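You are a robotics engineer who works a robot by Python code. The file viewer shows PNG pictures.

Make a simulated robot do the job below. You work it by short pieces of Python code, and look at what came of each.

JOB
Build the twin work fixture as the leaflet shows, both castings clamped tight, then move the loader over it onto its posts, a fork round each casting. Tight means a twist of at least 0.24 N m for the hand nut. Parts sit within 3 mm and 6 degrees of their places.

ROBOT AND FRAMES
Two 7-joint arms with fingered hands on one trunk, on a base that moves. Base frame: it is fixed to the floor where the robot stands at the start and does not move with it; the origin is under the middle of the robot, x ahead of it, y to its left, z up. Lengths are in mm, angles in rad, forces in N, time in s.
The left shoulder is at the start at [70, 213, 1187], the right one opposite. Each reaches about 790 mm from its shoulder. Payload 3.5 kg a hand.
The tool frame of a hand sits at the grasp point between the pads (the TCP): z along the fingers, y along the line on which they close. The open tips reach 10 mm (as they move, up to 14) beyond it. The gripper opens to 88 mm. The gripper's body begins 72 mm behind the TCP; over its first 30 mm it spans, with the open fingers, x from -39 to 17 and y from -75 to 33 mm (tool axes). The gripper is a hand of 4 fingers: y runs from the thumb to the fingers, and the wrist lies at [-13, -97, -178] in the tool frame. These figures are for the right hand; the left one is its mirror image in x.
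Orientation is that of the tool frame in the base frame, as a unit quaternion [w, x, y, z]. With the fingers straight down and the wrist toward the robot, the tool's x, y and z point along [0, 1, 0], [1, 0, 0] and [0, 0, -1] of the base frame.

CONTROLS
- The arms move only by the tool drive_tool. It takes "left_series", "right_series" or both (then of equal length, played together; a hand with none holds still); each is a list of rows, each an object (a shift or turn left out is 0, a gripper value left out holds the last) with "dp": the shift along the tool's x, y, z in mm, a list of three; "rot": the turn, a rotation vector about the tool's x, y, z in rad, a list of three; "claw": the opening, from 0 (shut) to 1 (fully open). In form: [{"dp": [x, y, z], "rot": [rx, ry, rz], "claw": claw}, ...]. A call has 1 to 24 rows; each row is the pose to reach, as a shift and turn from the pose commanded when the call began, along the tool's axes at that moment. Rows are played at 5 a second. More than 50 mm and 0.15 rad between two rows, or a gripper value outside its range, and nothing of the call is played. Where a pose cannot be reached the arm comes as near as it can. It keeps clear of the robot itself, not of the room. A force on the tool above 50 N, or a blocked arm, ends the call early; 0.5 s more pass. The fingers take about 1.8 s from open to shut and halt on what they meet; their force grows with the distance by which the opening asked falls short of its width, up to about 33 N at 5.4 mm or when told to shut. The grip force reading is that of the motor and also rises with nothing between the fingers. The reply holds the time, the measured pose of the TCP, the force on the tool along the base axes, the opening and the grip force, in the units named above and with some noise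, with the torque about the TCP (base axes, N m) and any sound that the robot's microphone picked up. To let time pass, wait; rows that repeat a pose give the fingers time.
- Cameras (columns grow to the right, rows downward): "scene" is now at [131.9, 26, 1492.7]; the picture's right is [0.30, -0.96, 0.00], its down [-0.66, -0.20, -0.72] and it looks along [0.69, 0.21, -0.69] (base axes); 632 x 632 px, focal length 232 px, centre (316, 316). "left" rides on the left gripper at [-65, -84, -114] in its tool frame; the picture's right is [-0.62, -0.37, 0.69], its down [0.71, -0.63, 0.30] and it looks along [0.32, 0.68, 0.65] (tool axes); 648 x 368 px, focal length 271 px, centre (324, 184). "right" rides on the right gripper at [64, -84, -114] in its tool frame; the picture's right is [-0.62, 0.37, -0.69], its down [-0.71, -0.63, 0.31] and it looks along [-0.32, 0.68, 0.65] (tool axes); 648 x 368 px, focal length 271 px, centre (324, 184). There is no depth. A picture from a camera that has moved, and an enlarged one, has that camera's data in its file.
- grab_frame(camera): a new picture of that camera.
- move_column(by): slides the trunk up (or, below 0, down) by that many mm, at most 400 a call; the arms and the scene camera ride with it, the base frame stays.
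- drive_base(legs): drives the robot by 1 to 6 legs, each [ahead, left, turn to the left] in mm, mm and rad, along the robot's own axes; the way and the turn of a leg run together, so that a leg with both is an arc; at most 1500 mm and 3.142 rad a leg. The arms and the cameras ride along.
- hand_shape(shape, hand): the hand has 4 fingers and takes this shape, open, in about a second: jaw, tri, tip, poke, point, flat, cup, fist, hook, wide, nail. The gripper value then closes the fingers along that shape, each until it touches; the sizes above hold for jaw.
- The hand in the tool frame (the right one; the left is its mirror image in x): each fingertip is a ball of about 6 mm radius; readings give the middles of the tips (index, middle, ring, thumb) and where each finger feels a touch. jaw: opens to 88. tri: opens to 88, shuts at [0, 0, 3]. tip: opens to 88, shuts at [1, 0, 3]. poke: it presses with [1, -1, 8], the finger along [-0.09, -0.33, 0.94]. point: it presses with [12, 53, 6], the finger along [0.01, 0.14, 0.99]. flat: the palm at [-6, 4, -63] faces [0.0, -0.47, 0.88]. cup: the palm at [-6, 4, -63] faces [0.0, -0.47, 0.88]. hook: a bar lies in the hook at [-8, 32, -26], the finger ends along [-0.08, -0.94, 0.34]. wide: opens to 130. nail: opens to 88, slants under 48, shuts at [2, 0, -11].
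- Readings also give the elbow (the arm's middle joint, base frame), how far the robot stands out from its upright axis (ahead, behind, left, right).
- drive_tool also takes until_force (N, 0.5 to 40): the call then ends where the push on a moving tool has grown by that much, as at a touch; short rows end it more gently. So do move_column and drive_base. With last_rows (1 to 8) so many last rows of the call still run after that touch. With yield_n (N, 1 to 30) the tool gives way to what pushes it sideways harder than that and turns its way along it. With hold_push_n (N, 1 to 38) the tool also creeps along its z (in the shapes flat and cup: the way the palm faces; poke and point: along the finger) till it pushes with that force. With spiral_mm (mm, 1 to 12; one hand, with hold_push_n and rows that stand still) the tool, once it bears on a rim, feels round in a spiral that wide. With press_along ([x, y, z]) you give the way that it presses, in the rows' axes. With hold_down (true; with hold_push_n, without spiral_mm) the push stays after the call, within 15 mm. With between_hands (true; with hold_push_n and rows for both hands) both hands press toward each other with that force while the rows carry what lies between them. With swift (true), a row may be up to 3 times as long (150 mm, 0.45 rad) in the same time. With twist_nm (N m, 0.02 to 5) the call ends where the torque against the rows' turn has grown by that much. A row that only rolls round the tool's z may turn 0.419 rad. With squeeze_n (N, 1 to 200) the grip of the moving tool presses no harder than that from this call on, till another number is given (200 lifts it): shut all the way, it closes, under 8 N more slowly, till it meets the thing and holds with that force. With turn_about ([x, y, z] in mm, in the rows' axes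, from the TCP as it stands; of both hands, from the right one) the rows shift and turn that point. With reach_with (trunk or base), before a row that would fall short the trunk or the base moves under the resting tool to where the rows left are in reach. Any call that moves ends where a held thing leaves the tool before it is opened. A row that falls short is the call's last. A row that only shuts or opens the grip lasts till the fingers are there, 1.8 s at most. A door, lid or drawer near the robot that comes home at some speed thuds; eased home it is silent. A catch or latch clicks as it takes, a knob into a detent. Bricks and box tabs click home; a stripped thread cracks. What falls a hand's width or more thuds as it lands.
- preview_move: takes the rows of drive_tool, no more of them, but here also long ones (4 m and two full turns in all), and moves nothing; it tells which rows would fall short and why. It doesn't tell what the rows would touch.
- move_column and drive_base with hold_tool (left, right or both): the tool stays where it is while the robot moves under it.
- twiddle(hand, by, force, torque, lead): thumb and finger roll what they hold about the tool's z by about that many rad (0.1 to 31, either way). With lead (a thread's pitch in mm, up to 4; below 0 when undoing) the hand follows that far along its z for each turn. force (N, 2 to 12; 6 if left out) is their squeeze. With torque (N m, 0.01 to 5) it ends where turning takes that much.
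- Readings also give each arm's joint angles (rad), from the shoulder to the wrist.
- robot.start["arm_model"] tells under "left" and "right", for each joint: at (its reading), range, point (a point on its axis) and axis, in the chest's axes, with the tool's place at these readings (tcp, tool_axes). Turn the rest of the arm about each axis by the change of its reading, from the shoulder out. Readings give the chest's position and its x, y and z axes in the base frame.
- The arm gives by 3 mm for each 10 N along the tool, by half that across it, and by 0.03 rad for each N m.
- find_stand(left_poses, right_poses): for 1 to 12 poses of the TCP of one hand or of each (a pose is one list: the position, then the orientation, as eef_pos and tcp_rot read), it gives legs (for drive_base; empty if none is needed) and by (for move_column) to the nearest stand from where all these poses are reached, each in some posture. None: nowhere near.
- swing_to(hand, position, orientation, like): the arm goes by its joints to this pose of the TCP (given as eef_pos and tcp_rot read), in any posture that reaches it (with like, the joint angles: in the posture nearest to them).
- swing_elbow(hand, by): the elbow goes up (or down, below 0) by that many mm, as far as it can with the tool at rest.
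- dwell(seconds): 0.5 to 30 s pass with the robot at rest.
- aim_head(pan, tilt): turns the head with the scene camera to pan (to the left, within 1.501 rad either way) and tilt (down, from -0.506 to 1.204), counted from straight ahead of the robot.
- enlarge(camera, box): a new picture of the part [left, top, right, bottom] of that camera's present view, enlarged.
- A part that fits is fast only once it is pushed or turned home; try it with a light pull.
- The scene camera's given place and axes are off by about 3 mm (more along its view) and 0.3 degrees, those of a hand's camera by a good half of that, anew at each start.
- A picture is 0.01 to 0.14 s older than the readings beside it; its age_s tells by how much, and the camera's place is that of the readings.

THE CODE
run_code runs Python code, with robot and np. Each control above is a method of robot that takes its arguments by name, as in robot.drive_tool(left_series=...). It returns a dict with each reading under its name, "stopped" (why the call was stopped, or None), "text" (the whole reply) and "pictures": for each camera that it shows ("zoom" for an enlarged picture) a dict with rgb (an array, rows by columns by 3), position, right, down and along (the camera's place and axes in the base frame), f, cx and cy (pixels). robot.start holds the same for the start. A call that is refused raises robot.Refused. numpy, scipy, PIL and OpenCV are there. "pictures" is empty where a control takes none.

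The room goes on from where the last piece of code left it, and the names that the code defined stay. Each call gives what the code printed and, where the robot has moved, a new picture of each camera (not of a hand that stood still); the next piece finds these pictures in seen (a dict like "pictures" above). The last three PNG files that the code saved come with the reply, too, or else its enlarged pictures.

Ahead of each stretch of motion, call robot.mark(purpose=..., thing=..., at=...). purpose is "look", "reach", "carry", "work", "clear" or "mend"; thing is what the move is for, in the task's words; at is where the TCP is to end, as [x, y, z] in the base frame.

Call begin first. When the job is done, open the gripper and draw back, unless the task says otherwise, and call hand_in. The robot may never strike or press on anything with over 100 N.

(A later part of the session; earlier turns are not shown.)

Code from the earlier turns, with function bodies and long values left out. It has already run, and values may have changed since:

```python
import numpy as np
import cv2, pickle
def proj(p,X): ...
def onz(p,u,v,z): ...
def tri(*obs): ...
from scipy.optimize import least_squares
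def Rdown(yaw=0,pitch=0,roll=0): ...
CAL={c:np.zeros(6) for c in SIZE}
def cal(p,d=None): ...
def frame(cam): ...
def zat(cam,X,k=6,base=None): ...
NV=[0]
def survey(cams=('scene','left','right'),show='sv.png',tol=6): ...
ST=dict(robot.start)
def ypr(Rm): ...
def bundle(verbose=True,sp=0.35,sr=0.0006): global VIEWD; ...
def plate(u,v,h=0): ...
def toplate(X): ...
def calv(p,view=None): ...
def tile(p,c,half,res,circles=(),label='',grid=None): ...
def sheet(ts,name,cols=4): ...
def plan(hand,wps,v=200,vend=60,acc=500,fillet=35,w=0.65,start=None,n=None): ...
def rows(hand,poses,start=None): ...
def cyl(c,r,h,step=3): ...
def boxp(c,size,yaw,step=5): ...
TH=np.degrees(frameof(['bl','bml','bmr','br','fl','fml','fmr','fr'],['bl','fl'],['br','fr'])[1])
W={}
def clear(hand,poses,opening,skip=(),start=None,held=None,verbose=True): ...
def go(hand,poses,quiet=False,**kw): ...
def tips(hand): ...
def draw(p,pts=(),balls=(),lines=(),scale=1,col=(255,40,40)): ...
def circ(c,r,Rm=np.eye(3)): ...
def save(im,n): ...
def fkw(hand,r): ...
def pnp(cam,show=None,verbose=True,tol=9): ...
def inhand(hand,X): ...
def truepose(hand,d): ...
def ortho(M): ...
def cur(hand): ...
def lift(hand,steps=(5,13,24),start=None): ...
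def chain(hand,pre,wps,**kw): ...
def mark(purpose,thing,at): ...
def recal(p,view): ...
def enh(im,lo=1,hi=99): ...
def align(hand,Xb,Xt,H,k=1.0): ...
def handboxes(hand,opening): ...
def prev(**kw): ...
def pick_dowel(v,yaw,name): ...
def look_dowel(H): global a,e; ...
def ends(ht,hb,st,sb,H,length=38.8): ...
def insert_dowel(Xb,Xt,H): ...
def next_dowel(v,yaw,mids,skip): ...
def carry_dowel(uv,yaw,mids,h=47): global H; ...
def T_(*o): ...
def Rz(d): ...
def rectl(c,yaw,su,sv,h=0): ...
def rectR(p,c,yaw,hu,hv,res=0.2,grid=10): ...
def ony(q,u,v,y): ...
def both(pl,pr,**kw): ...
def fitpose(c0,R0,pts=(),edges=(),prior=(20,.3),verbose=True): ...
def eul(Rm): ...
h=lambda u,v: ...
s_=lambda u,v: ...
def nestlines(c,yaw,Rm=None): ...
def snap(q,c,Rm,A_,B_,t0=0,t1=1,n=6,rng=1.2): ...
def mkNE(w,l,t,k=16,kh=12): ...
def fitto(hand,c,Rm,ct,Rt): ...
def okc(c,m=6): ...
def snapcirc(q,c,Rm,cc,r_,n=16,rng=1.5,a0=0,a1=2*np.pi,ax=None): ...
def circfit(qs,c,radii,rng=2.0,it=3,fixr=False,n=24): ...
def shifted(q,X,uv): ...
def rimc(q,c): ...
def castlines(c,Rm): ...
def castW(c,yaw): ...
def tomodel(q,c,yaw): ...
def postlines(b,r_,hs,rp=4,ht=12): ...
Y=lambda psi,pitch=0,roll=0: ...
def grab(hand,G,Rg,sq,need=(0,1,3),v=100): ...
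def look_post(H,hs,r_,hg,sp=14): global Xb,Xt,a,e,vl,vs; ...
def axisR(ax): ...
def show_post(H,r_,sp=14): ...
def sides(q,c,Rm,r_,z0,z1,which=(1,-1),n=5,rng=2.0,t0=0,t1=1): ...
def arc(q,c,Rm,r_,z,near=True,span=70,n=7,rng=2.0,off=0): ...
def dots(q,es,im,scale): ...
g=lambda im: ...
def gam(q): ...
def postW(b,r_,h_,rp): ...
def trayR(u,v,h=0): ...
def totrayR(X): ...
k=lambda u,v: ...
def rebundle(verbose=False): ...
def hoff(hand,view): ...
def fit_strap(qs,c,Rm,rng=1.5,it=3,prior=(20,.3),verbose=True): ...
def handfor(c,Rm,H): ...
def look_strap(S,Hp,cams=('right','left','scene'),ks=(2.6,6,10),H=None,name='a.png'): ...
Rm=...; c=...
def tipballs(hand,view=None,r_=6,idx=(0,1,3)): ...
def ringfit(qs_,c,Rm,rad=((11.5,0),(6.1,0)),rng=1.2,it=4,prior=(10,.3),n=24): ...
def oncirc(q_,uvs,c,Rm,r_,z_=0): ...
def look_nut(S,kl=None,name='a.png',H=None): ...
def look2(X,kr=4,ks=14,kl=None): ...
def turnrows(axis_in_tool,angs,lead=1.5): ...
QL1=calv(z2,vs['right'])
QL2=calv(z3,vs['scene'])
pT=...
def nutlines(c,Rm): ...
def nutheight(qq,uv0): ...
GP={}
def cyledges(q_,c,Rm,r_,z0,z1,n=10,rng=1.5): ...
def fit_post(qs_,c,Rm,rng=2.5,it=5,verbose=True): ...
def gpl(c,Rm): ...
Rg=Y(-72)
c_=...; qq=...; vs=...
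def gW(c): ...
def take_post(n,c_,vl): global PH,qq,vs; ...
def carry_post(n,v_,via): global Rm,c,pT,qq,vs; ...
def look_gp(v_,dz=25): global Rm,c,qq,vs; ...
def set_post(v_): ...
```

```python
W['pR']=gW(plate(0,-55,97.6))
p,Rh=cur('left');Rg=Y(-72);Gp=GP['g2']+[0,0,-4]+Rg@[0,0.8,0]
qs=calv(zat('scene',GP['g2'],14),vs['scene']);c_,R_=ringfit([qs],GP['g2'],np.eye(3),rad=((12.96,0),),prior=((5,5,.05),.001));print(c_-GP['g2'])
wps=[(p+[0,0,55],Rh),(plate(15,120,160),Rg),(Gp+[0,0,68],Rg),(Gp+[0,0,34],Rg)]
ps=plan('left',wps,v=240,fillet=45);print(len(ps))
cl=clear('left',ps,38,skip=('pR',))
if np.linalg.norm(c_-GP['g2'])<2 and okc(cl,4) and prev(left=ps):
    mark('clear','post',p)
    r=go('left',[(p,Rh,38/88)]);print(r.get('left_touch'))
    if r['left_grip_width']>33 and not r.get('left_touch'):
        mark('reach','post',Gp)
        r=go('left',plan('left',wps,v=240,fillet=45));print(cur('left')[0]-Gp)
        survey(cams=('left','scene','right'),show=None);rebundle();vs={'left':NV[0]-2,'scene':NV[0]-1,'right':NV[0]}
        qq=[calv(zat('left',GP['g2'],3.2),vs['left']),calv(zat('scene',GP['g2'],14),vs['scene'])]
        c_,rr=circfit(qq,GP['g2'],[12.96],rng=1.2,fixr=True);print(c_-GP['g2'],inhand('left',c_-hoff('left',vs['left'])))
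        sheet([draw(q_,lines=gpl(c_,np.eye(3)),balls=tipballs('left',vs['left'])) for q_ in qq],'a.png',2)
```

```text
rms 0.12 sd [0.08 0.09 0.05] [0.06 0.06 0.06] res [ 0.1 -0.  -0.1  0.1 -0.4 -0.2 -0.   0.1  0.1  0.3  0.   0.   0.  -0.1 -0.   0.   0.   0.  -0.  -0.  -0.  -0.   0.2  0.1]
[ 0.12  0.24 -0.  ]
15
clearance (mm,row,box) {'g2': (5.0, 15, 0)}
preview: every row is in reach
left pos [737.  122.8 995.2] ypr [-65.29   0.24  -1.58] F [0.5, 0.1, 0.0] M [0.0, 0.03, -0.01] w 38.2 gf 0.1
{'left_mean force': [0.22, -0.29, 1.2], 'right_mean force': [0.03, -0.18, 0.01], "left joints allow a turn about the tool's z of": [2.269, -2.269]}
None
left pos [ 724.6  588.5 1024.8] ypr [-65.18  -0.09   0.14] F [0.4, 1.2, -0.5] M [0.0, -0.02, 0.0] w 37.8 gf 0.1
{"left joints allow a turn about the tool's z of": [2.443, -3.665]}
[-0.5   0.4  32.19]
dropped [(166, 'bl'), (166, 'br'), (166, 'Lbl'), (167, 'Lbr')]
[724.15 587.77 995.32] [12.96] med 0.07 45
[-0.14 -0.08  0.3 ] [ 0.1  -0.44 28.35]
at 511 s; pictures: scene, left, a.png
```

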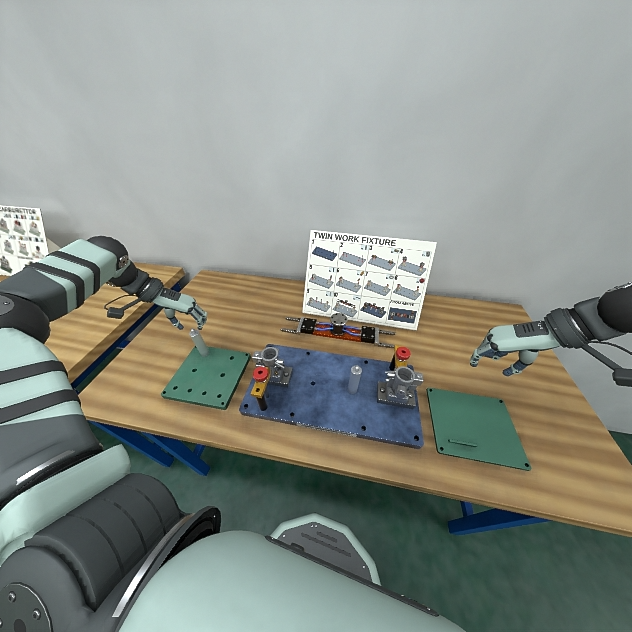

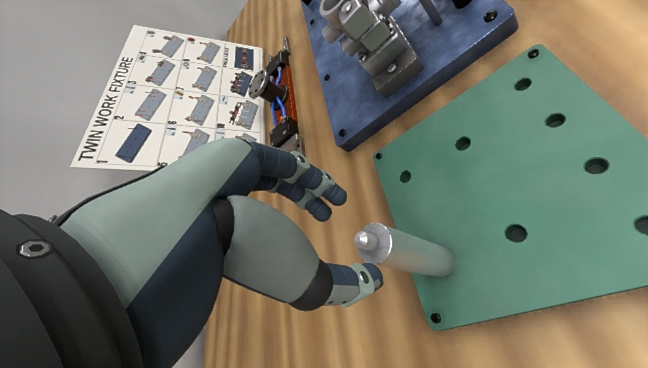

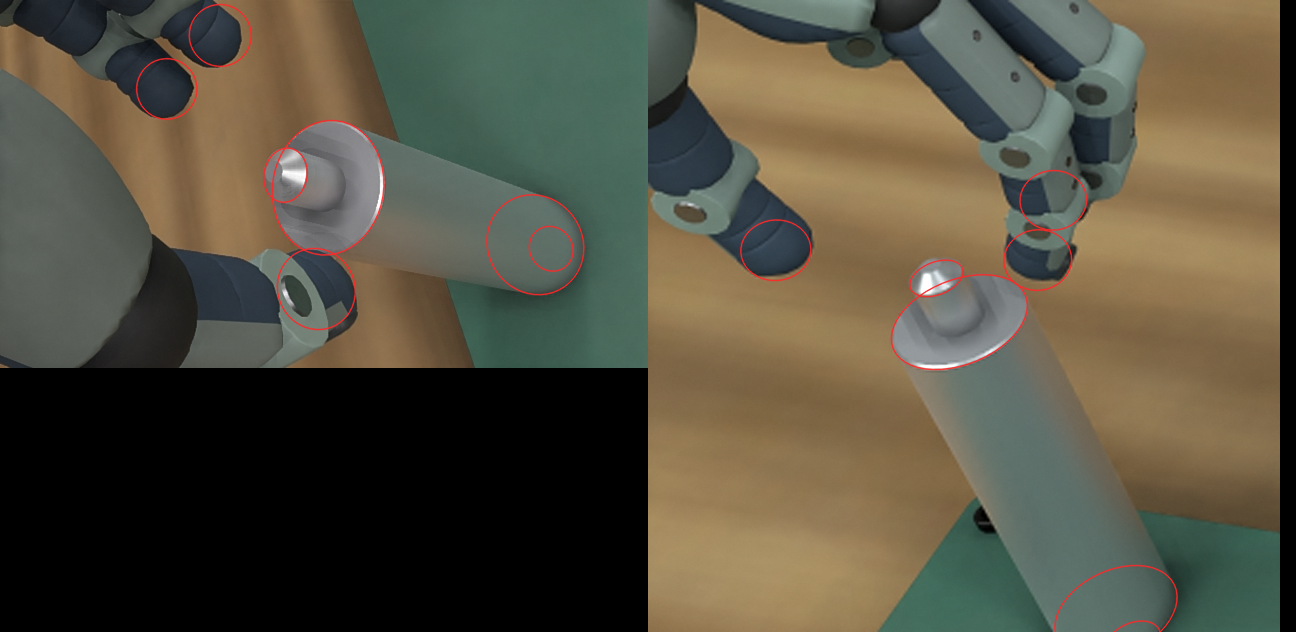

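```python
LV={}
LC=np.array([950,212,900.])
ax=Rz(6.3)@[0,1,0]
for cam,k_ in (('left',7),('scene',11),('right',6)):
    for nm,t_ in (('R',-140),('C',0),('L',140)):
        z_=zat(cam,LC+ax*t_+[0,0,15 if nm=='C' else 0],k_)
        if z_ is not None: LV[cam,nm]=calv(z_,vs[cam])
print(LV.keys())
ok=take_post('g2',c_,vs['left'])
if ok and all(ST['left_touch'][i] is not None for i in (0,1,3)):
    print(carry_post('g2',55,[(85,265,155),(80,110,155),(30,62,150)]))
```

```text
dict_keys([('left', 'R'), ('left', 'C'), ('left', 'L'), ('scene', 'R'), ('scene', 'C'), ('scene', 'L'), ('right', 'R'), ('right', 'C'), ('right', 'L')])
clearance (mm,row,box) {}
preview: every row is in reach
left pos [724.6 588.2 993.2] ypr [-65.18  -0.11   0.02] F [0.7, 0.9, -0.5] M [-0.03, -0.02, 0.0] w 37.8 gf 0.1
{"left joints allow a turn about the tool's z of": [2.443, -3.665]}
[ 0.32 -0.95  0.49] None
dropped [(169, 'bl'), (169, 'br'), (169, 'Lbl')]
post in hand [-0.32 -1.31 -3.29]
left pos [724.5 588.3 993.3] ypr [-65.18  -0.09   0.14] F [0.1, 0.2, -0.1] M [-0.01, -0.01, -0.01] w 17.1 gf 10.8
{'left_mean force': [0.11, 0.21, 0.08], 'left_touch': [[-6.1, 11.0, 3.9], [5.1, 11.5, 3.0], None, [0.2, -12.6, 2.6]], 'right_mean force': [-0.15, 0.09, 0.19], "left joints allow a turn about the tool's z of": [2.443, -3.665]}
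[[-8.1, 14.1, 4.2], [6.4, 15.3, 2.5], [21.1, -6.4, -49.2], [0.2, -17.1, 2.3]] [[-6.1, 11.0, 3.9], [5.1, 11.5, 3.0], None, [0.2, -12.6, 2.6]]
dropped [(171, 'bl'), (171, 'br'), (171, 'Lbl')]
rms 0.12 sd [0.07 0.07 0.08] [ 0.08  0.14 11.02] 
[-0.28 -0.85  0.54] [-0.   -0.01  1.  ] [-0.84 -0.62 -3.81] [-0.01  0.01 -1.  ]
17
clearance (mm,row,box) {}
preview: every row is in reach
left pos [ 721.8  231.  1022.9] ypr [-65.63  -0.     0.  ] F [0.7, -0.7, -1.8] M [0.02, -0.03, 0.0] w 16.6 gf 13.9
{'left_touch': [[-5.9, 10.8, 4.0], [6.3, 11.3, 3.0], None, [0.0, -13.3, 2.8]], "left joints allow a turn about the tool's z of": [2.443, -3.316]}
[-3.75  0.58  3.32] [[-8.1, 14.1, 4.2], [8.7, 14.2, 3.4], [21.2, -4.5, -54.6], [0.9, -17.5, 3.5]] [[-5.9, 10.8, 4.0], [6.3, 11.3, 3.0], None, [0.0, -13.3, 2.8]]
dropped [(173, 'bml'), (173, 'br')]
rms 0.15 sd [0.06 0.06 0.05] [ 0.38  0.12 11.36] 
shoulder [ -2.79  56.18 124.21] axis [-1.97 -0.33 57.27] spigot end [ 1.02 56.83 13.28] from grip [ -3.35  56.13 124.85]
True
at 518 s; pictures: scene, left, a.png
```

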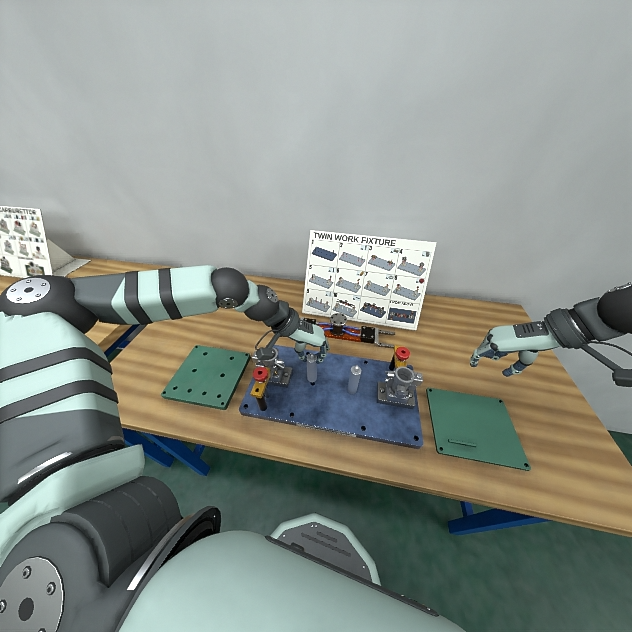

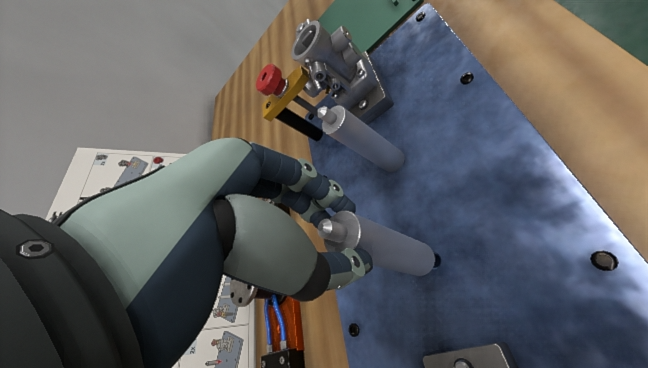

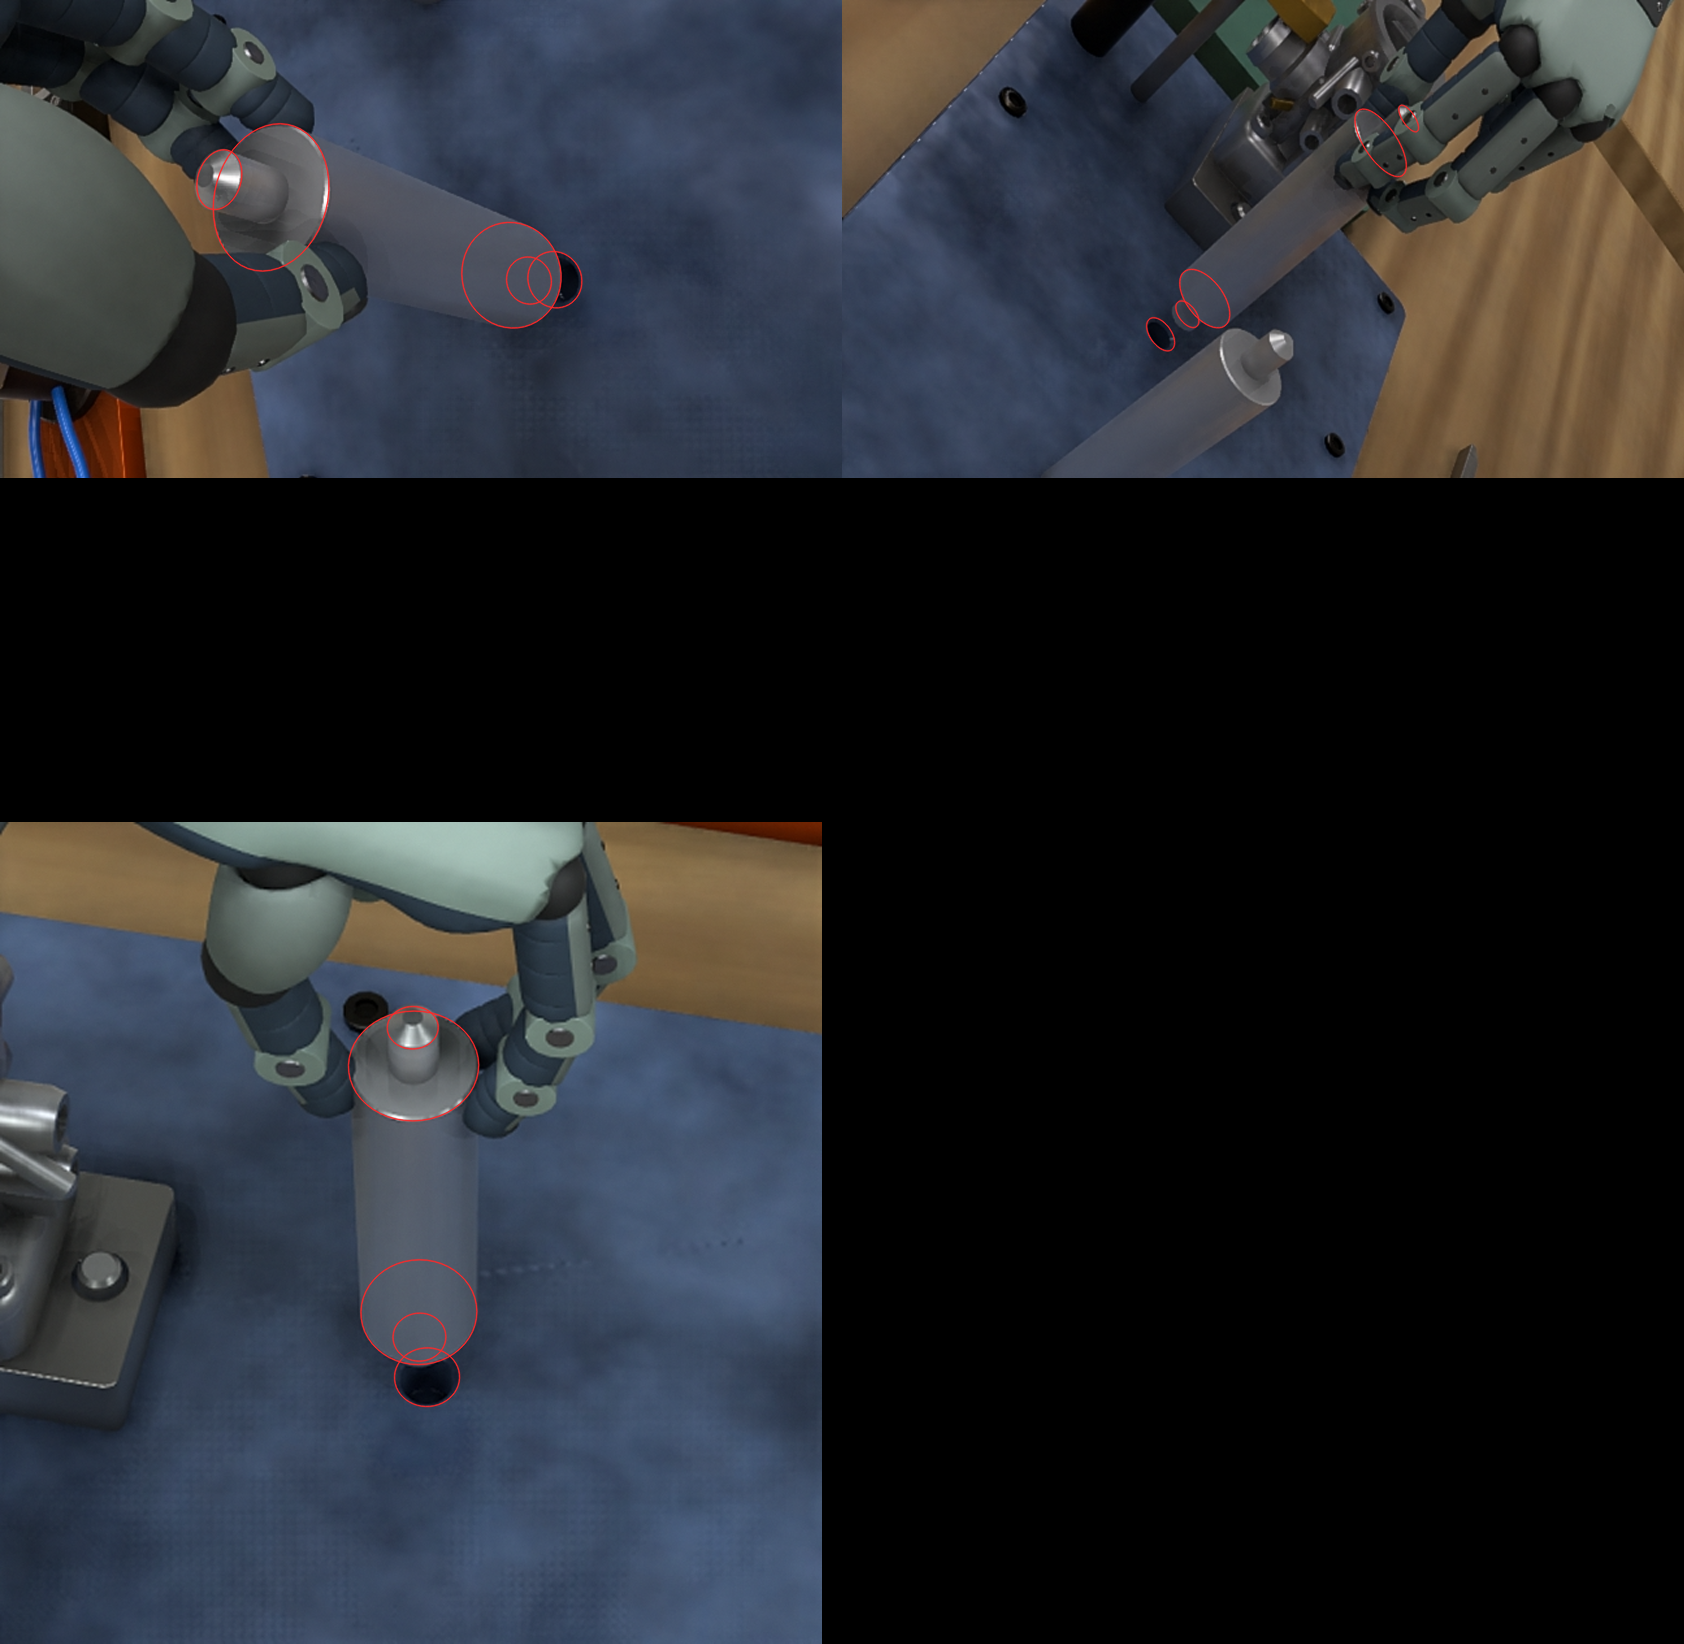

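```python
set_post(55)
sheet([cv2.resize(LV[cam,nm]['rgb'],None,fx=1,fy=1) for cam in ('left','right','scene') for nm in ('L','C','R')],'b.png',3)
```

```text
[ 0.05 54.49 95.28] [-65.57  -0.25  -2.07]
preview: every row is in reach
left pos [726.3 231.3 997.4] ypr [-65.63  -0.21  -2.07] F [-0.9, 0.2, 2.8] M [0.0, 0.02, 0.0] w 15.9 gf 14.0
{'left_touch': [[-6.3, 10.9, 3.9], [4.6, 10.7, 3.0], None, [0.4, -13.7, 2.9]], "left joints allow a turn about the tool's z of": [2.443, -3.316]}
[ 1.18  0.   -1.05] [[-8.1, 14.1, 4.2], [7.3, 14.0, 3.5], [21.2, -4.5, -54.6], [0.9, -17.5, 3.5]] [[-6.3, 10.9, 3.9], [4.6, 10.7, 3.0], None, [0.4, -13.7, 2.9]]
dropped [(175, 'Rbl'), (176, 'br')]
rms 0.13 sd [0.05 0.05 0.06] [ 0.18  0.05 11.42] 
shoulder [ 1.77 55.07 97.97] axis [ 0.88 -0.09 57.29] spigot end [  0.07  55.26 -13.02] from grip [ 1.13 54.79 98.08]
at 520 s; pictures: scene, left, a.png, b.png
```

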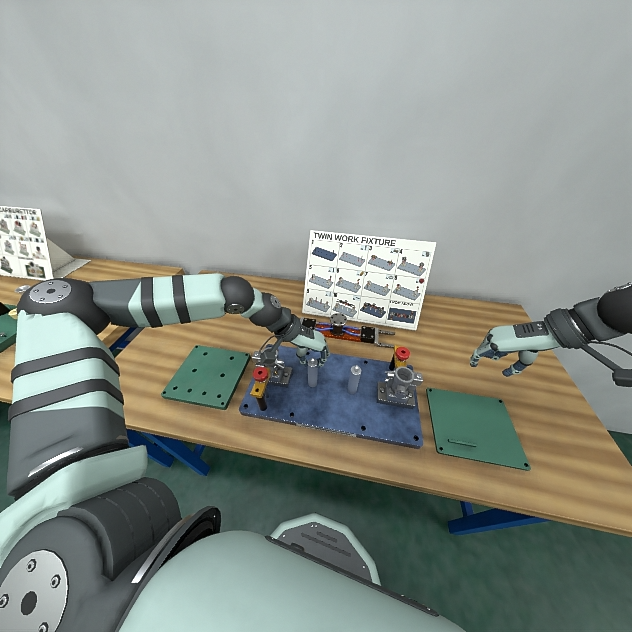

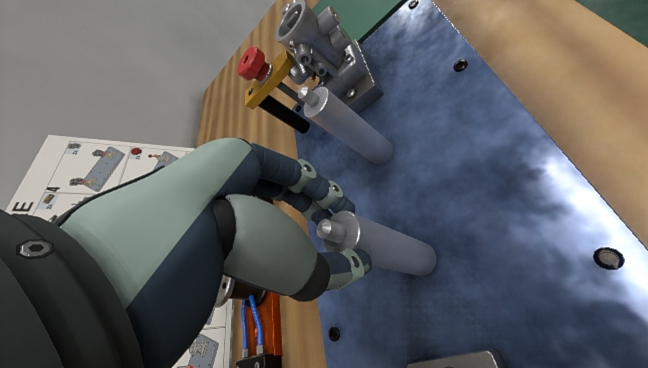

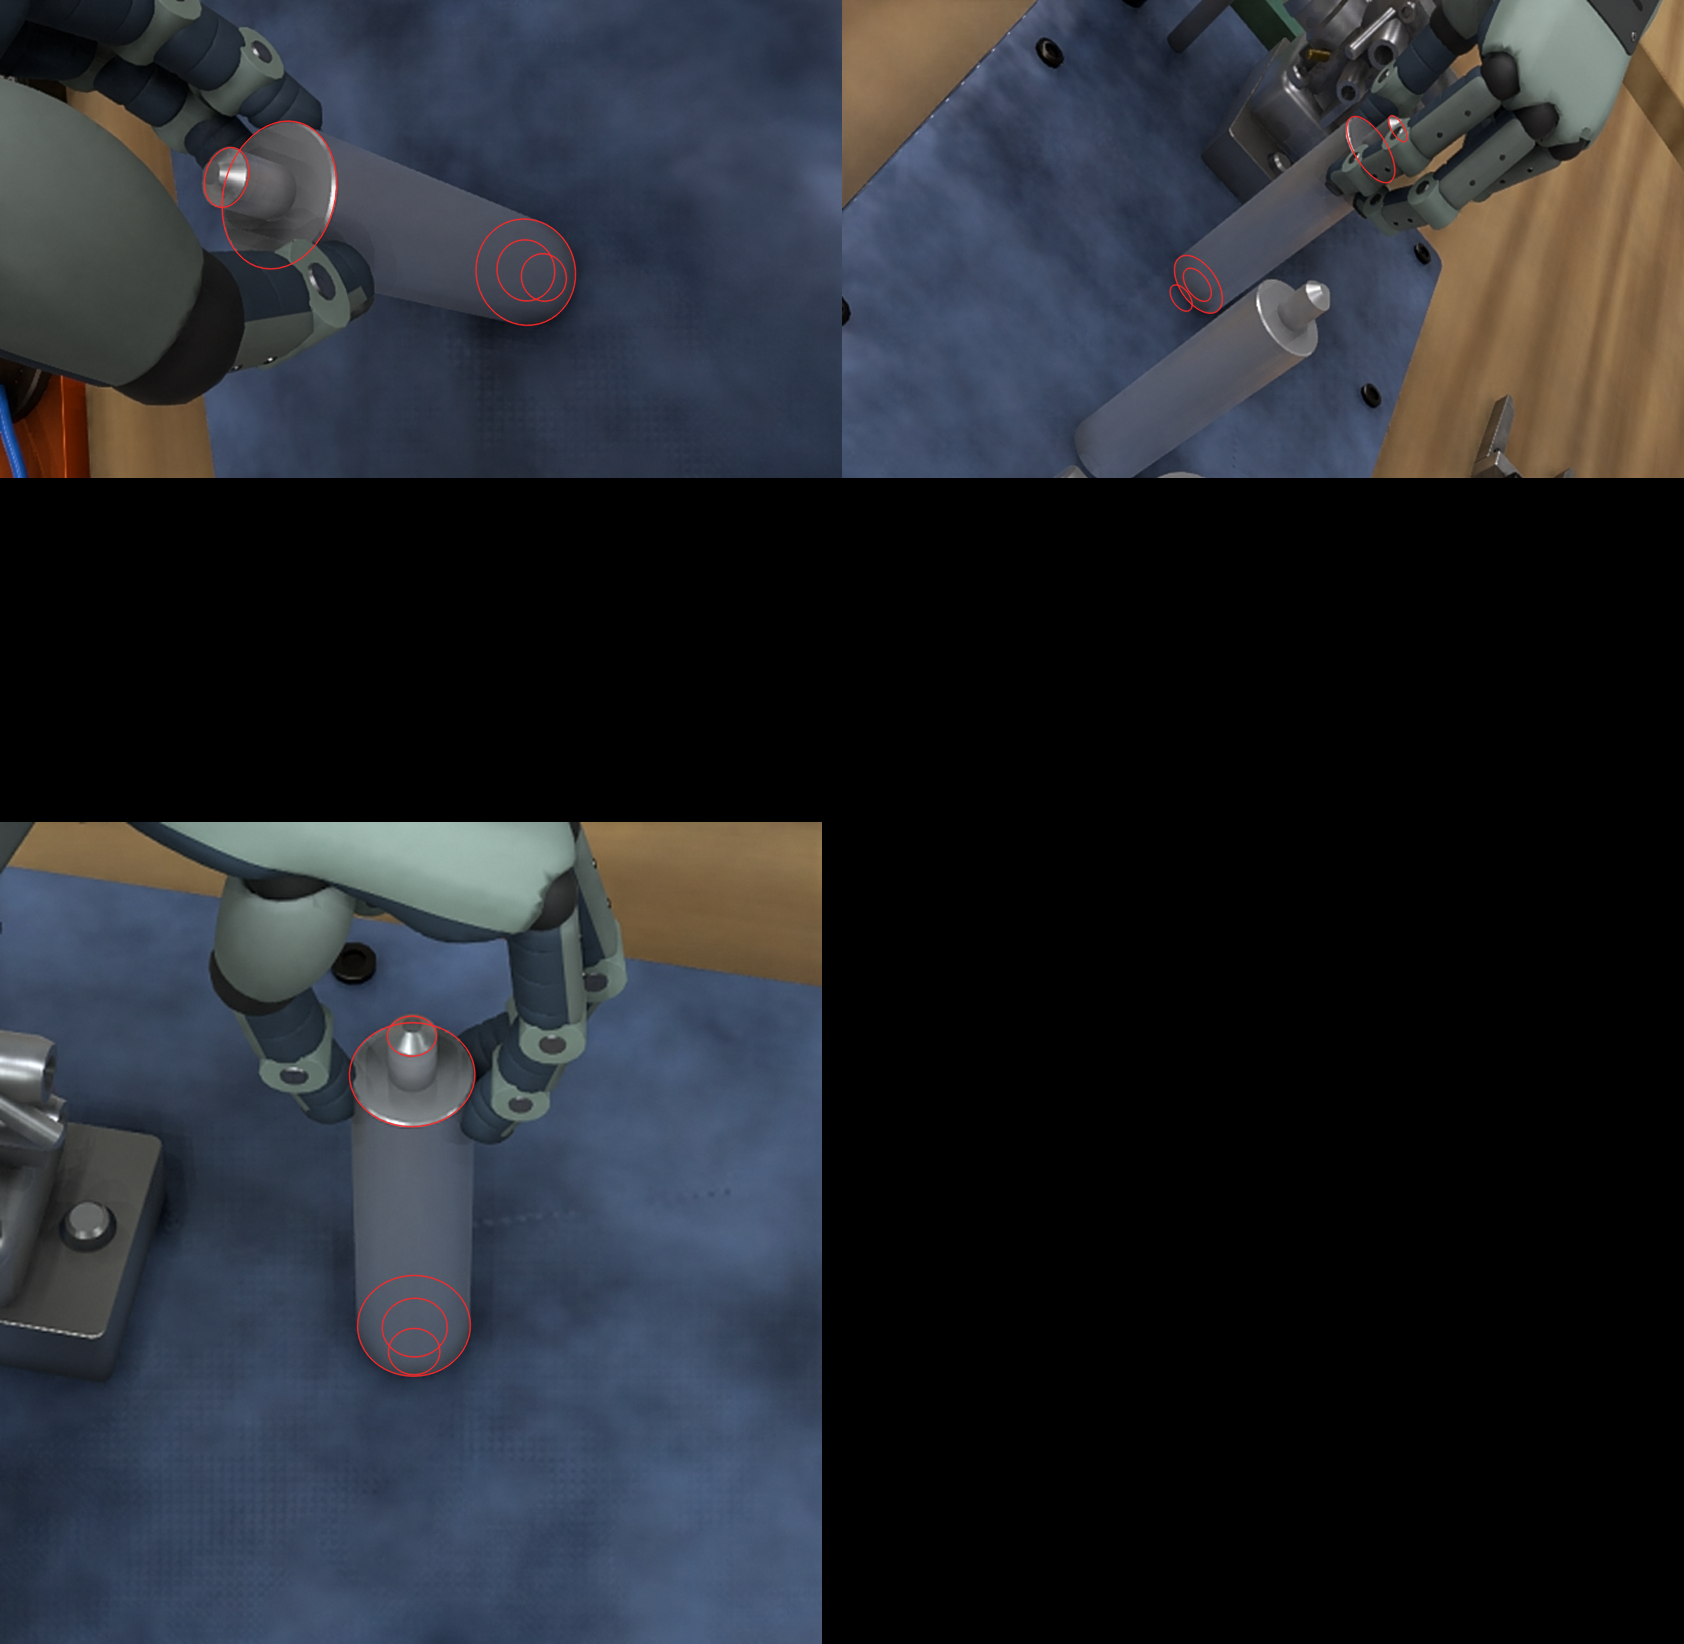

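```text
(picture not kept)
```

```python
def TT(nm,*o):
    X,er=tri(*o);print(nm,toplate(X),np.round(er,2));return X
sL,sC,sR_=LV['scene','L'],LV['scene','C'],LV['scene','R'];lL,lC,lR=LV['left','L'],LV['left','C'],LV['left','R'];rL,rR=LV['right','L'],LV['right','R']
try:
    TT('L front outer',(sL,373,346),(rL,304,185))
    TT('L front inner',(sL,460,359),(rL,292,232))
    TT('L back outer',(sL,399,268),(rL,355,245))
    TT('R front outer',(sR_,249,336),(lR,347,169))
    TT('R front inner',(sR_,155,322),(lR,352,221))
    TT('R back inner',(sR_,161,237),(lR,281,251))
    TT('R fork screw front',(sR_,341,416),(rR,233,162))
    TT('L fork screw front',(sL,273,395),(lL,431,163))
    for a_,b_ in [((394,236),(257,44)),((364,188),(215,68)),((349,275),(258,95)),((293,179),(176,138)),((275,265),(217,169)),((248,215),(177,188))]: TT('flange',(sC,*a_),(lC,*b_))
except Exception as ex: print(ex)
```

```text
L front outer [205.99 128.33   5.95] [0.01 0.01]
L front inner [205.78 100.52   5.43] [0.14 0.14]
L back outer [242.13 127.86   5.21] [0.03 0.03]
R front outer [ 202.7  -107.32    6.15] [0.11 0.11]
R front inner [203.13 -79.32   6.14] [0.07 0.07]
R back inner [225.59 -78.57  18.03] [1.26 1.26]
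R fork screw front [ 190.64 -137.51  -11.09] [0.38 0.38]
L fork screw front [194.25 158.65 -10.33] [0.07 0.07]
flange [213.98 -12.37  48.62] [6.38 6.38]
flange [222.09  -1.94  57.9 ] [7.11 7.11]
flange [214.73   0.04  39.5 ] [0.97 0.97]
flange [229.71  20.    58.67] [1.3 1.3]
flange [222.49  23.45  40.71] [7.31 7.31]
flange [229.44  33.22  50.88] [5.45 5.45]
at 520 s; pictures: none, as the robot has not moved
```

```python
ZT=-22.0
LDc=plate(222.4,10.55,ZT);LDR=Rz(TH-0.8)
fs=[(293,179),(364,188),(394,236),(349,275),(275,265),(248,215)]
for hz in (58,62,66,70,72):
    P=np.array([LDR.T@(onz(sC,*uv,LDc[2]+hz)-LDc) for uv in fs]);print(hz,P.mean(0),np.linalg.norm(P[:,:2]-P.mean(0)[:2],axis=1).mean(),np.degrees(np.arctan2(*(P-P.mean(0))[:,[1,0]].T)))
fl=[(257,44),(215,68),(258,95),(176,138),(217,169),(177,188)]
for hz in (62,66,70,72):
    P=np.array([LDR.T@(onz(lC,*uv,LDc[2]+hz)-LDc) for uv in fl]);print(hz,P.mean(0),np.linalg.norm(P[:,:2]-P.mean(0)[:2],axis=1).mean())
def LP(q_,uv,hz): return LDR.T@(onz(q_,*uv,LDc[2]+hz)-LDc)
print('holes',LP(sC,(137,330),10),LP(sC,(483,379),10),LP(sC,(137,330),8),LP(sC,(483,379),8))
print('beam bottom front',LP(sC,(35,410),0),LP(sC,(563,486),0))
print('block bottom front',LP(sL,(345,418),0),LP(sL,(475,437),0),LP(sR_,(270,417),0))
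print('yoke bottom',LP(sL,(297,432),0),LP(sL,(330,437),0),LP(sR_,(270,441),0),LP(sR_,(310,447),0))
print('fork bottom',LP(sL,(118,400),0),LP(sL,(293,428),0),'top',[LP(sL,uv,10) for uv in [(116,375),(128,370),(152,368),(295,390),(295,411),(172,244),(175,252),(197,264),(335,283),(337,260)]])
```

```text
58 [13.95  0.5  58.  ] 22.462756152234633 [  30.04  -30.    -89.96 -150.17  149.81   89.17]
62 [ 9.85  0.27 62.  ] 22.301160995785825 [  30.04  -30.    -89.96 -150.17  149.81   89.17]
66 [ 5.75  0.03 66.  ] 22.139565839337006 [  30.04  -30.    -89.96 -150.17  149.81   89.17]
70 [ 1.64 -0.2  70.  ] 21.977970682888266 [  30.04  -30.    -89.96 -150.17  149.81   89.17]
72 [-0.41 -0.32 72.  ] 21.897173104663832 [  30.04  -30.    -89.96 -150.17  149.81   89.17]
62 [ 13.39 -22.56  62.  ] 23.12997434828715
66 [  7.61 -12.91  66.  ] 22.660705537253843
70 [ 1.82 -3.25 70.  ] 22.191436726220534
72 [-1.07  1.58 72.  ] 21.956802320703886
holes [ 4.14 55.07 10.  ] [  4.8  -55.57  10.  ] [ 6.   55.36  8.  ] [  6.66 -55.65   8.  ]
beam bottom front [-27.09  82.07   0.  ] [-25.53 -83.71   0.  ]
block bottom front [-25.01 126.07   0.  ] [-24.75  83.69   0.  ] [ -24.32 -129.33    0.  ]
yoke bottom [-33.81 139.59   0.  ] [-33.8  128.79   0.  ] [ -33.82 -129.5     0.  ] [ -33.78 -141.42    0.  ]
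fork bottom [-31.83 199.49   0.  ] [-32.41 141.26   0.  ] top [array([-30.16, 199.6 ,  10.  ]), array([-27.31, 196.5 ,  10.  ]), array([-24.96, 189.23,  10.  ]), array([-25.2 , 141.92,  10.  ]), array([-33.89, 139.65,  10.  ]), array([ 31.13, 199.34,  10.  ]), array([ 27.63, 197.25,  10.  ]), array([ 23.57, 188.42,  10.  ]), array([ 23.94, 141.14,  10.  ]), array([ 34.62, 143.12,  10.  ])]
at 520 s; pictures: none, as the robot has not moved
```

```python
def rect(x0,x1,y0,y1,z): return np.array([(x0,y0,z),(x1,y0,z),(x1,y1,z),(x0,y1,z),(x0,y0,z)],float)
def ldlines(c,Rm,full=True):
    T=lambda m:c+np.array(m,float)@Rm.T;L=[T(rect(-26,26,-83,83,14)),circ(T((0,0,69.5)),28.5,Rm),circ(T((0,0,62)),28.5,Rm)]
    for s_ in (1,-1):
        L+=[circ(T((0,55*s_,14)),6.5,Rm),T(rect(-25,25,84*s_,128*s_,26.5)),T(rect(-34,34,128*s_,140*s_,16))]
        for t_ in (1,-1): L+=[T([(33*t_,140*s_,10),(31*t_,200*s_,10),(28*t_,200*s_,10),(24.5*t_,189*s_,10),(24.5*t_,140*s_,10)])]
    L+=[T([(-26,-83,0),(-26,83,0)]),T([(-33,140,0),(-31,200,0)]),T([(-33,-140,0),(-31,-200,0)])]
    return L
sheet([draw(LV[cam,nm],lines=ldlines(LDc,LDR)) for cam,nm in [('scene','L'),('scene','C'),('scene','R'),('left','L'),('left','C'),('left','R'),('right','L'),('right','R')]],'b.png',3)
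W['pL']=gW(plate(0,55,97.6))
for psi in (-72,-60,-45,-20):
    Rg=Y(psi-0.8);GL=LDc+[0,0,61]
    print(psi,prev(left=[(plate(100,40,170),Rg,None),(GL+[0,0,25],Rg,None),(GL,Rg,None),(GL+[0,0,160],Rg,None),(plate(0,0,200),Y(psi),None),(plate(0,0,158),Y(psi),None)]))
    clear('left',[(GL,Rg,None),(GL+[0,0,160],Rg,None)],74,skip=('load',),start=(GL+[0,0,30],Rg))
```

```text
preview: every row is in reach
-72 True
clearance (mm,row,box) {}
preview: every row is in reach
-60 True
clearance (mm,row,box) {}
preview: every row is in reach
-45 True
clearance (mm,row,box) {}
preview: every row is in reach
-20 True
clearance (mm,row,box) {}
at 520 s; pictures: scene, b.png
```

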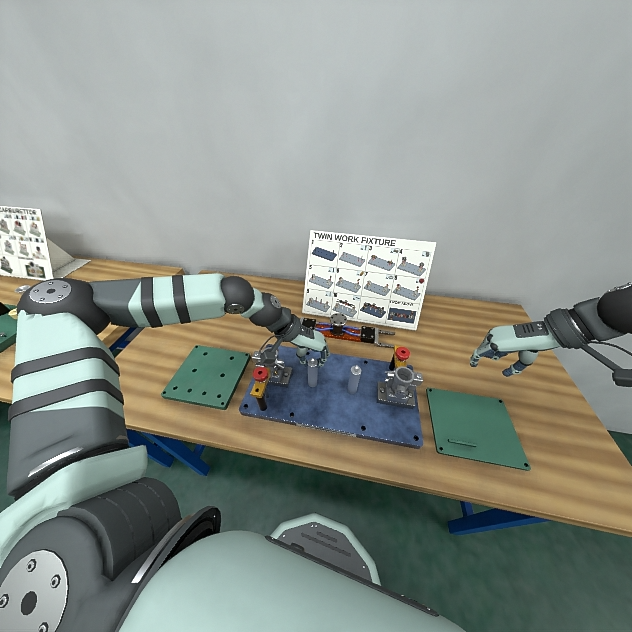

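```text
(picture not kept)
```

```python
def blob(q_,X,r_,sign,search=1.8):
    d=(X-q_['position'])@q_['along']
    if d<20: return None
    s=q_['f']/d;uv=proj(q_,X);im=q_['rgb'].astype(float);H_,W_=im.shape[:2];gr=im.mean(2)
    # local affine map of the screw's plane
    J=np.array([proj(q_,X+e_)-uv for e_ in np.eye(3)[:2]]).T;Ji=np.linalg.inv(J)
    for it in range(6):
        R_=r_*(search if it<3 else 1.45);n=int(R_*s*1.6)+2;u0,v0=int(uv[0]),int(uv[1])
        if u0-n<0 or v0-n<0 or u0+n>=W_ or v0+n>=H_: return None
        uu,vv=np.meshgrid(np.arange(u0-n,u0+n+1),np.arange(v0-n,v0+n+1));P=np.stack([uu+.5-uv[0],vv+.5-uv[1]],-1)@Ji.T;rr=np.linalg.norm(P,axis=-1)
        m=rr<R_;w=gr[vv,uu];lo,hi=np.percentile(w[m],[8,92]);t=(lo+hi)/2
        if hi-lo<22: return None
        k_=((w>t) if sign>0 else (w<t))&m
        if sign>0:
            from scipy.ndimage import binary_fill_holes,binary_closing
            k_=binary_fill_holes(binary_closing(k_,iterations=2))&m
        if k_.sum()<5: return None
        uv=np.array([uu[k_].mean()+.5,vv[k_].mean()+.5])
    area=k_.sum()/abs(np.linalg.det(J))/(np.pi*r_**2);edge=(k_&(rr>R_*.92)).sum()/max((m&(rr>R_*.92)).sum(),1)
    if not(.6<area<1.7) or edge>.2: return None
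    return uv
PM=np.array([18,90,118,27.8,30,148,11.3,22,71.3])
def ldpts(P):
    o=[((sx*P[0],sy*y_,P[3]),3.3,1) for sx in (1,-1) for sy in (1,-1) for y_ in (P[1],P[2])]
    o+=[((sx*P[4],sy*P[5],P[6]),2.9,-1) for sx in (1,-1) for sy in (1,-1)]
    o+=[((P[7]*np.cos(t),P[7]*np.sin(t),P[8]),3.3,-1) for t in np.radians(30+60*np.arange(6))]
    return o
OB=[]
for key,q_ in list(LV.items())+[('x',QL1),('y',QL2)]:
    for i,(m,r_,sg) in enumerate(ldpts(PM)):
        uv=blob(q_,LDc+LDR@m,r_,sg)
        if uv is not None: OB.append((q_,i,uv,key))
print(len(OB))
def f(x):
    c=LDc+[x[0],x[1],0];Rm=Rz(TH-0.8+x[2]);M=ldpts(x[3:]);o=[]
    for q_,i,uv,_ in OB:
        X=c+Rm@M[i][0];o+=list((proj(q_,X)-uv)*((X-q_['position'])@q_['along'])/q_['f'])
    return np.r_[o,(x[3:]-PM)*.05]
s=least_squares(f,np.r_[0,0,0,PM],loss='cauchy',f_scale=.3);print(s.x,np.median(np.abs(s.fun)),(np.abs(s.fun)>1).sum())
PM=s.x[3:];LDc=LDc+[s.x[0],s.x[1],0];LDyaw=TH-0.8+s.x[2];LDR=Rz(LDyaw);print(toplate(LDc),LDyaw-TH)
ts=[]
for key in [('scene','L'),('scene','C'),('scene','R'),('left','L'),('left','C'),('left','R'),('right','L'),('right','R')]:
    im=draw(LV[key],pts=[LDc+LDR@m[0] for m in ldpts(PM)])
    for q_,i,uv,k_ in OB:
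        if k_==key: cv2.circle(im,(int(uv[0]),int(uv[1])),12,(0,255,0),1)
    ts.append(im)
sheet(ts,'b.png',3)
```

```text
45
[  0.3   -0.49   0.06  17.94  90.06 118.04  27.6   29.94 148.03  10.75  21.98  70.8 ] 0.042463054610119066 3
[222.64  10.03 -22.  ] -0.741589254170937
at 520 s; pictures: b.png
```

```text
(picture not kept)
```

```python
def track(c,Rm,cams=('left','scene','right'),search=2.6,name='a.png',full=True,prior=(15,.1)):
    survey(cams=cams,show=None);rebundle();vs=dict(zip(cams,range(NV[0]-len(cams)+1,NV[0]+1)));Q={}
    for cam in cams:
        b=frame(cam)
        for nm,m in (('L',(0,135,15)),('C',(0,0,35)),('R',(0,-135,15))):
            X=c+Rm@m;d=np.linalg.norm(X-b['position']);k_=float(np.clip(d/(63 if cam=='scene' else 75),2.2,12))
            z_=zat(cam,X,k_,b)
            if z_ is not None: Q[cam,nm]=calv(z_,vs[cam])
    for it in range(3):
        pts=[]
        for key,q_ in Q.items():
            for m,r_,sg in ldpts(PM):
                uv=blob(q_,c+Rm@m,r_,sg,search if it==0 else 1.7)
                if uv is not None: pts.append((q_,m,uv))
        if len(pts)>=4: c,Rm=fitpose(c,Rm,pts=pts,prior=prior,verbose=False)
    res=[np.linalg.norm(proj(q_,c+Rm@m)-uv)*((c+Rm@m-q_['position'])@q_['along'])/q_['f'] for q_,m,uv in pts]
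    print('marks',len(pts),{cam:sum(p_[0]['cam']==cam for p_ in pts) for cam in cams},'median',np.round(np.median(res),2) if res else None,'origin',toplate(c),'yaw,pitch,roll',eul(Rm))
    print('holes',toplate(c+Rm@[0,55,0]),toplate(c+Rm@[0,-55,0]),'fork ends',toplate(c+Rm@[0,200,0]),toplate(c+Rm@[0,-200,0]))
    if name: sheet([draw(q_,pts=[c+Rm@m[0] for m in ldpts(PM)],lines=[circ(c+Rm@[0,55*s_,13],6.5,Rm) for s_ in (1,-1)]) for q_ in Q.values()],name,3)
    return c,Rm,Q,vs
c_,R_,Q,vs=track(LDc,LDR,cams=('scene',),name=None)
Rg=Rdown(LDyaw-72);GL=LDc+[0,0,61]+Rg@[0,0.5,0]
p,Rh=cur('left')
wps=[(p+[0,0,48],Rh),(plate(120,30,135),Rg,74/88),(GL+[0,0,62],Rg),(GL+[0,0,31],Rg)]
ps=plan('left',wps,v=200,fillet=40);print(len(ps))
cl=clear('left',ps,60,skip=('pL','load'))
if np.linalg.norm((c_-LDc)[:2])<3 and okc(cl,6) and prev(left=ps):
    mark('clear','post',p)
    r=go('left',[(p,Rh,38/88)]);print(r.get('left_touch'))
    if r['left_grip_width']>33 and not r.get('left_touch'):
        mark('reach','loader',GL)
        r=go('left',plan('left',wps,v=200,fillet=40));print(cur('left')[0]-GL,r['left_fingertips'])
        c_,R_,Q,vs=track(LDc,LDR)
        print('flange in hand',inhand('left',c_+R_@[0,0,62]-hoff('left',vs['left'])))
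```

```text
dropped [(178, 'br')]
marks 15 {'scene': 15} median 0.05 origin [222.77  10.02 -21.93] yaw,pitch,roll [-0.75 -0.03 -0.01]
holes [223.48  65.01 -21.94] [222.05 -44.98 -21.92] fork ends [225.36 210.   -21.97] [ 220.18 -189.97  -21.89]
10
clearance (mm,row,box) {}
preview: every row is in reach
left pos [726.5 231.4 996.9] ypr [-65.63  -0.26  -2.29] F [-1.0, 0.7, 0.2] M [0.0, 0.01, 0.02] w 36.9 gf 0.1
{'left_mean force': [0.06, -0.01, 0.39], 'right_mean force': [0.28, -0.18, 0.11], "left joints allow a turn about the tool's z of": [2.443, -3.316]}
None
left pos [949.6 211.6 973.8] ypr [-66.23   0.27   0.18] F [-0.2, 0.1, 0.3] M [-0.01, 0.01, 0.04] w 75.7 gf 0.1
{"left joints allow a turn about the tool's z of": [0.0, -1.745]}
[-0.98  0.28 32.1 ] [[-6.9, 42.5, 3.4], [6.7, 43.0, 3.7], [21.5, -5.1, -47.4], [0.6, -43.8, 3.7]]
dropped [(180, 'br'), (181, 'Lbr')]
Traceback (most recent call last):
  File "code178", line 33, in <module>
    c_,R_,Q,vs=track(LDc,LDR)
               ~~~~~^^^^^^^^^
  File "code178", line 8, in track
    if z_ is not None: Q[cam,nm]=calv(z_,vs[cam])
                                 ~~~~^^^^^^^^^^^^
  File "code14", line 19, in calv
    return cal(p,CAL[p['cam']]+(VIEWD[view] if view else 0))
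                                ~~~~~^^^^^^
KeyError: 179
at 525 s; pictures: scene, left, 3339_zoom.png, 3340_zoom.png, 3342_zoom.png
```

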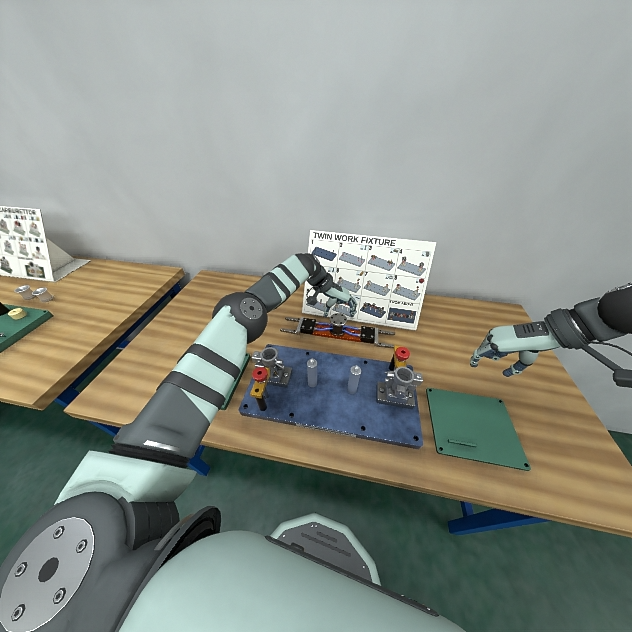

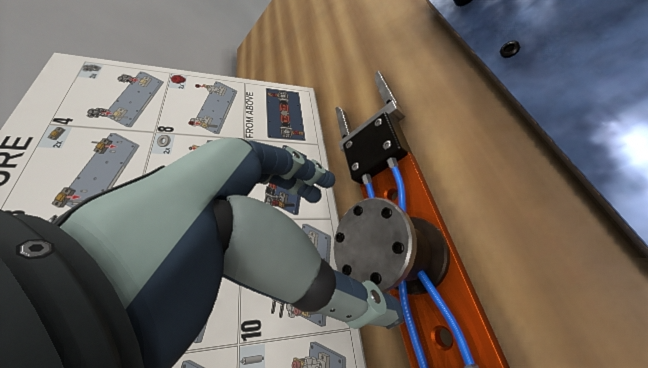

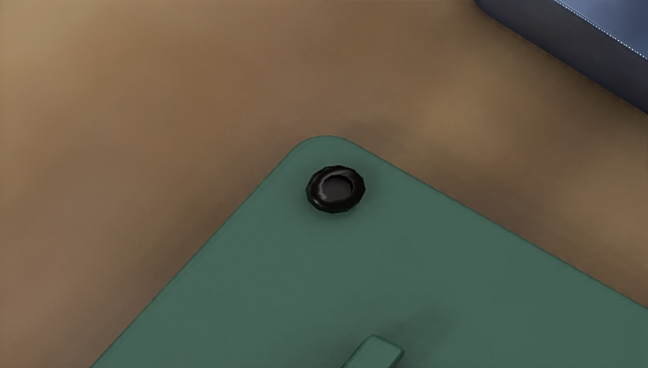

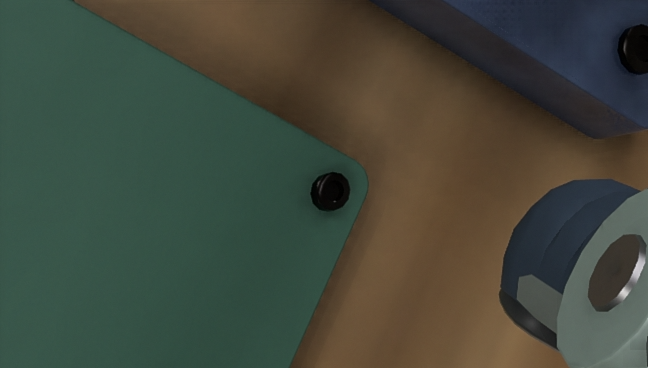

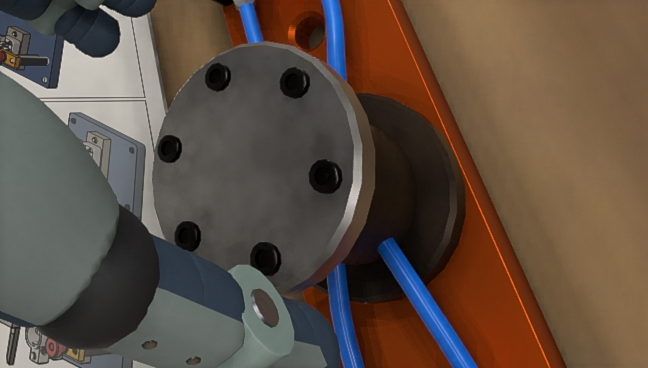

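```python
def calv(p,view=None): return cal(p,CAL[p['cam']]+(VIEWD.get(view,0) if view else 0))
def hoff(hand,view):
    if view not in VIEWD: return np.zeros(3)
    b=frame(hand);M=ortho(np.array([b['right'],b['down'],b['along']],float).T);return M@VIEWD[view][:3]
cl_,Rl_,Q,vs=track(LDc,LDR,cams=('left',),prior=(15,.01),name='a.png')
e_=inhand('left',cl_+Rl_@[0,0,62]-hoff('left',vs['left']));print('flange underside in hand',e_,hoff('left',vs['left']))
survey(cams=('scene','right'),show=None);rebundle();vS,vR=NV[0]-1,NV[0];PINS={}
ts=[]
for v_ in (55,-55):
    X=plate(0,v_,97.6);q2=[calv(zat('scene',X-[0,0,45],11),vS),calv(zat('right',X-[0,0,45],4),vR)]
    c_,R_=fit_post(q2,X,np.eye(3),rng=2);PINS[v_]=c_+R_@[0,0,13];print(v_,toplate(c_),Rz(-TH)@R_[:,2]*57.3);ts+=[draw(q_,lines=gpl(c_,R_)) for q_ in q2]
sheet(ts,'b.png',2)
```

```text
marks 11 {'left': 11} median 0.3 origin [222.87  10.07 -21.57] yaw,pitch,roll [-0.92 -0.05 -0.37]
holes [223.76  65.06 -21.92] [221.98 -44.92 -21.21] fork ends [226.09 210.04 -22.85] [ 219.65 -189.9   -20.28]
flange underside in hand [ 0.99 -0.46 30.63] [0. 0. 0.]
dropped [(183, 'bl'), (183, 'br'), (184, 'Lbr')]
rms 0.1 sd [0.06 0.07 0.06] [ 0.06  0.05 11.43] 
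55 [ 0.12 55.25 97.77] [-0.07  0.01 57.3 ]
rms 0.08 sd [0.06 0.06 0.07] [0.05 0.05 3.91] 
-55 [ -0.37 -55.05  97.76] [-0.07  0.01 57.3 ]
at 525 s; pictures: a.png, b.png
```

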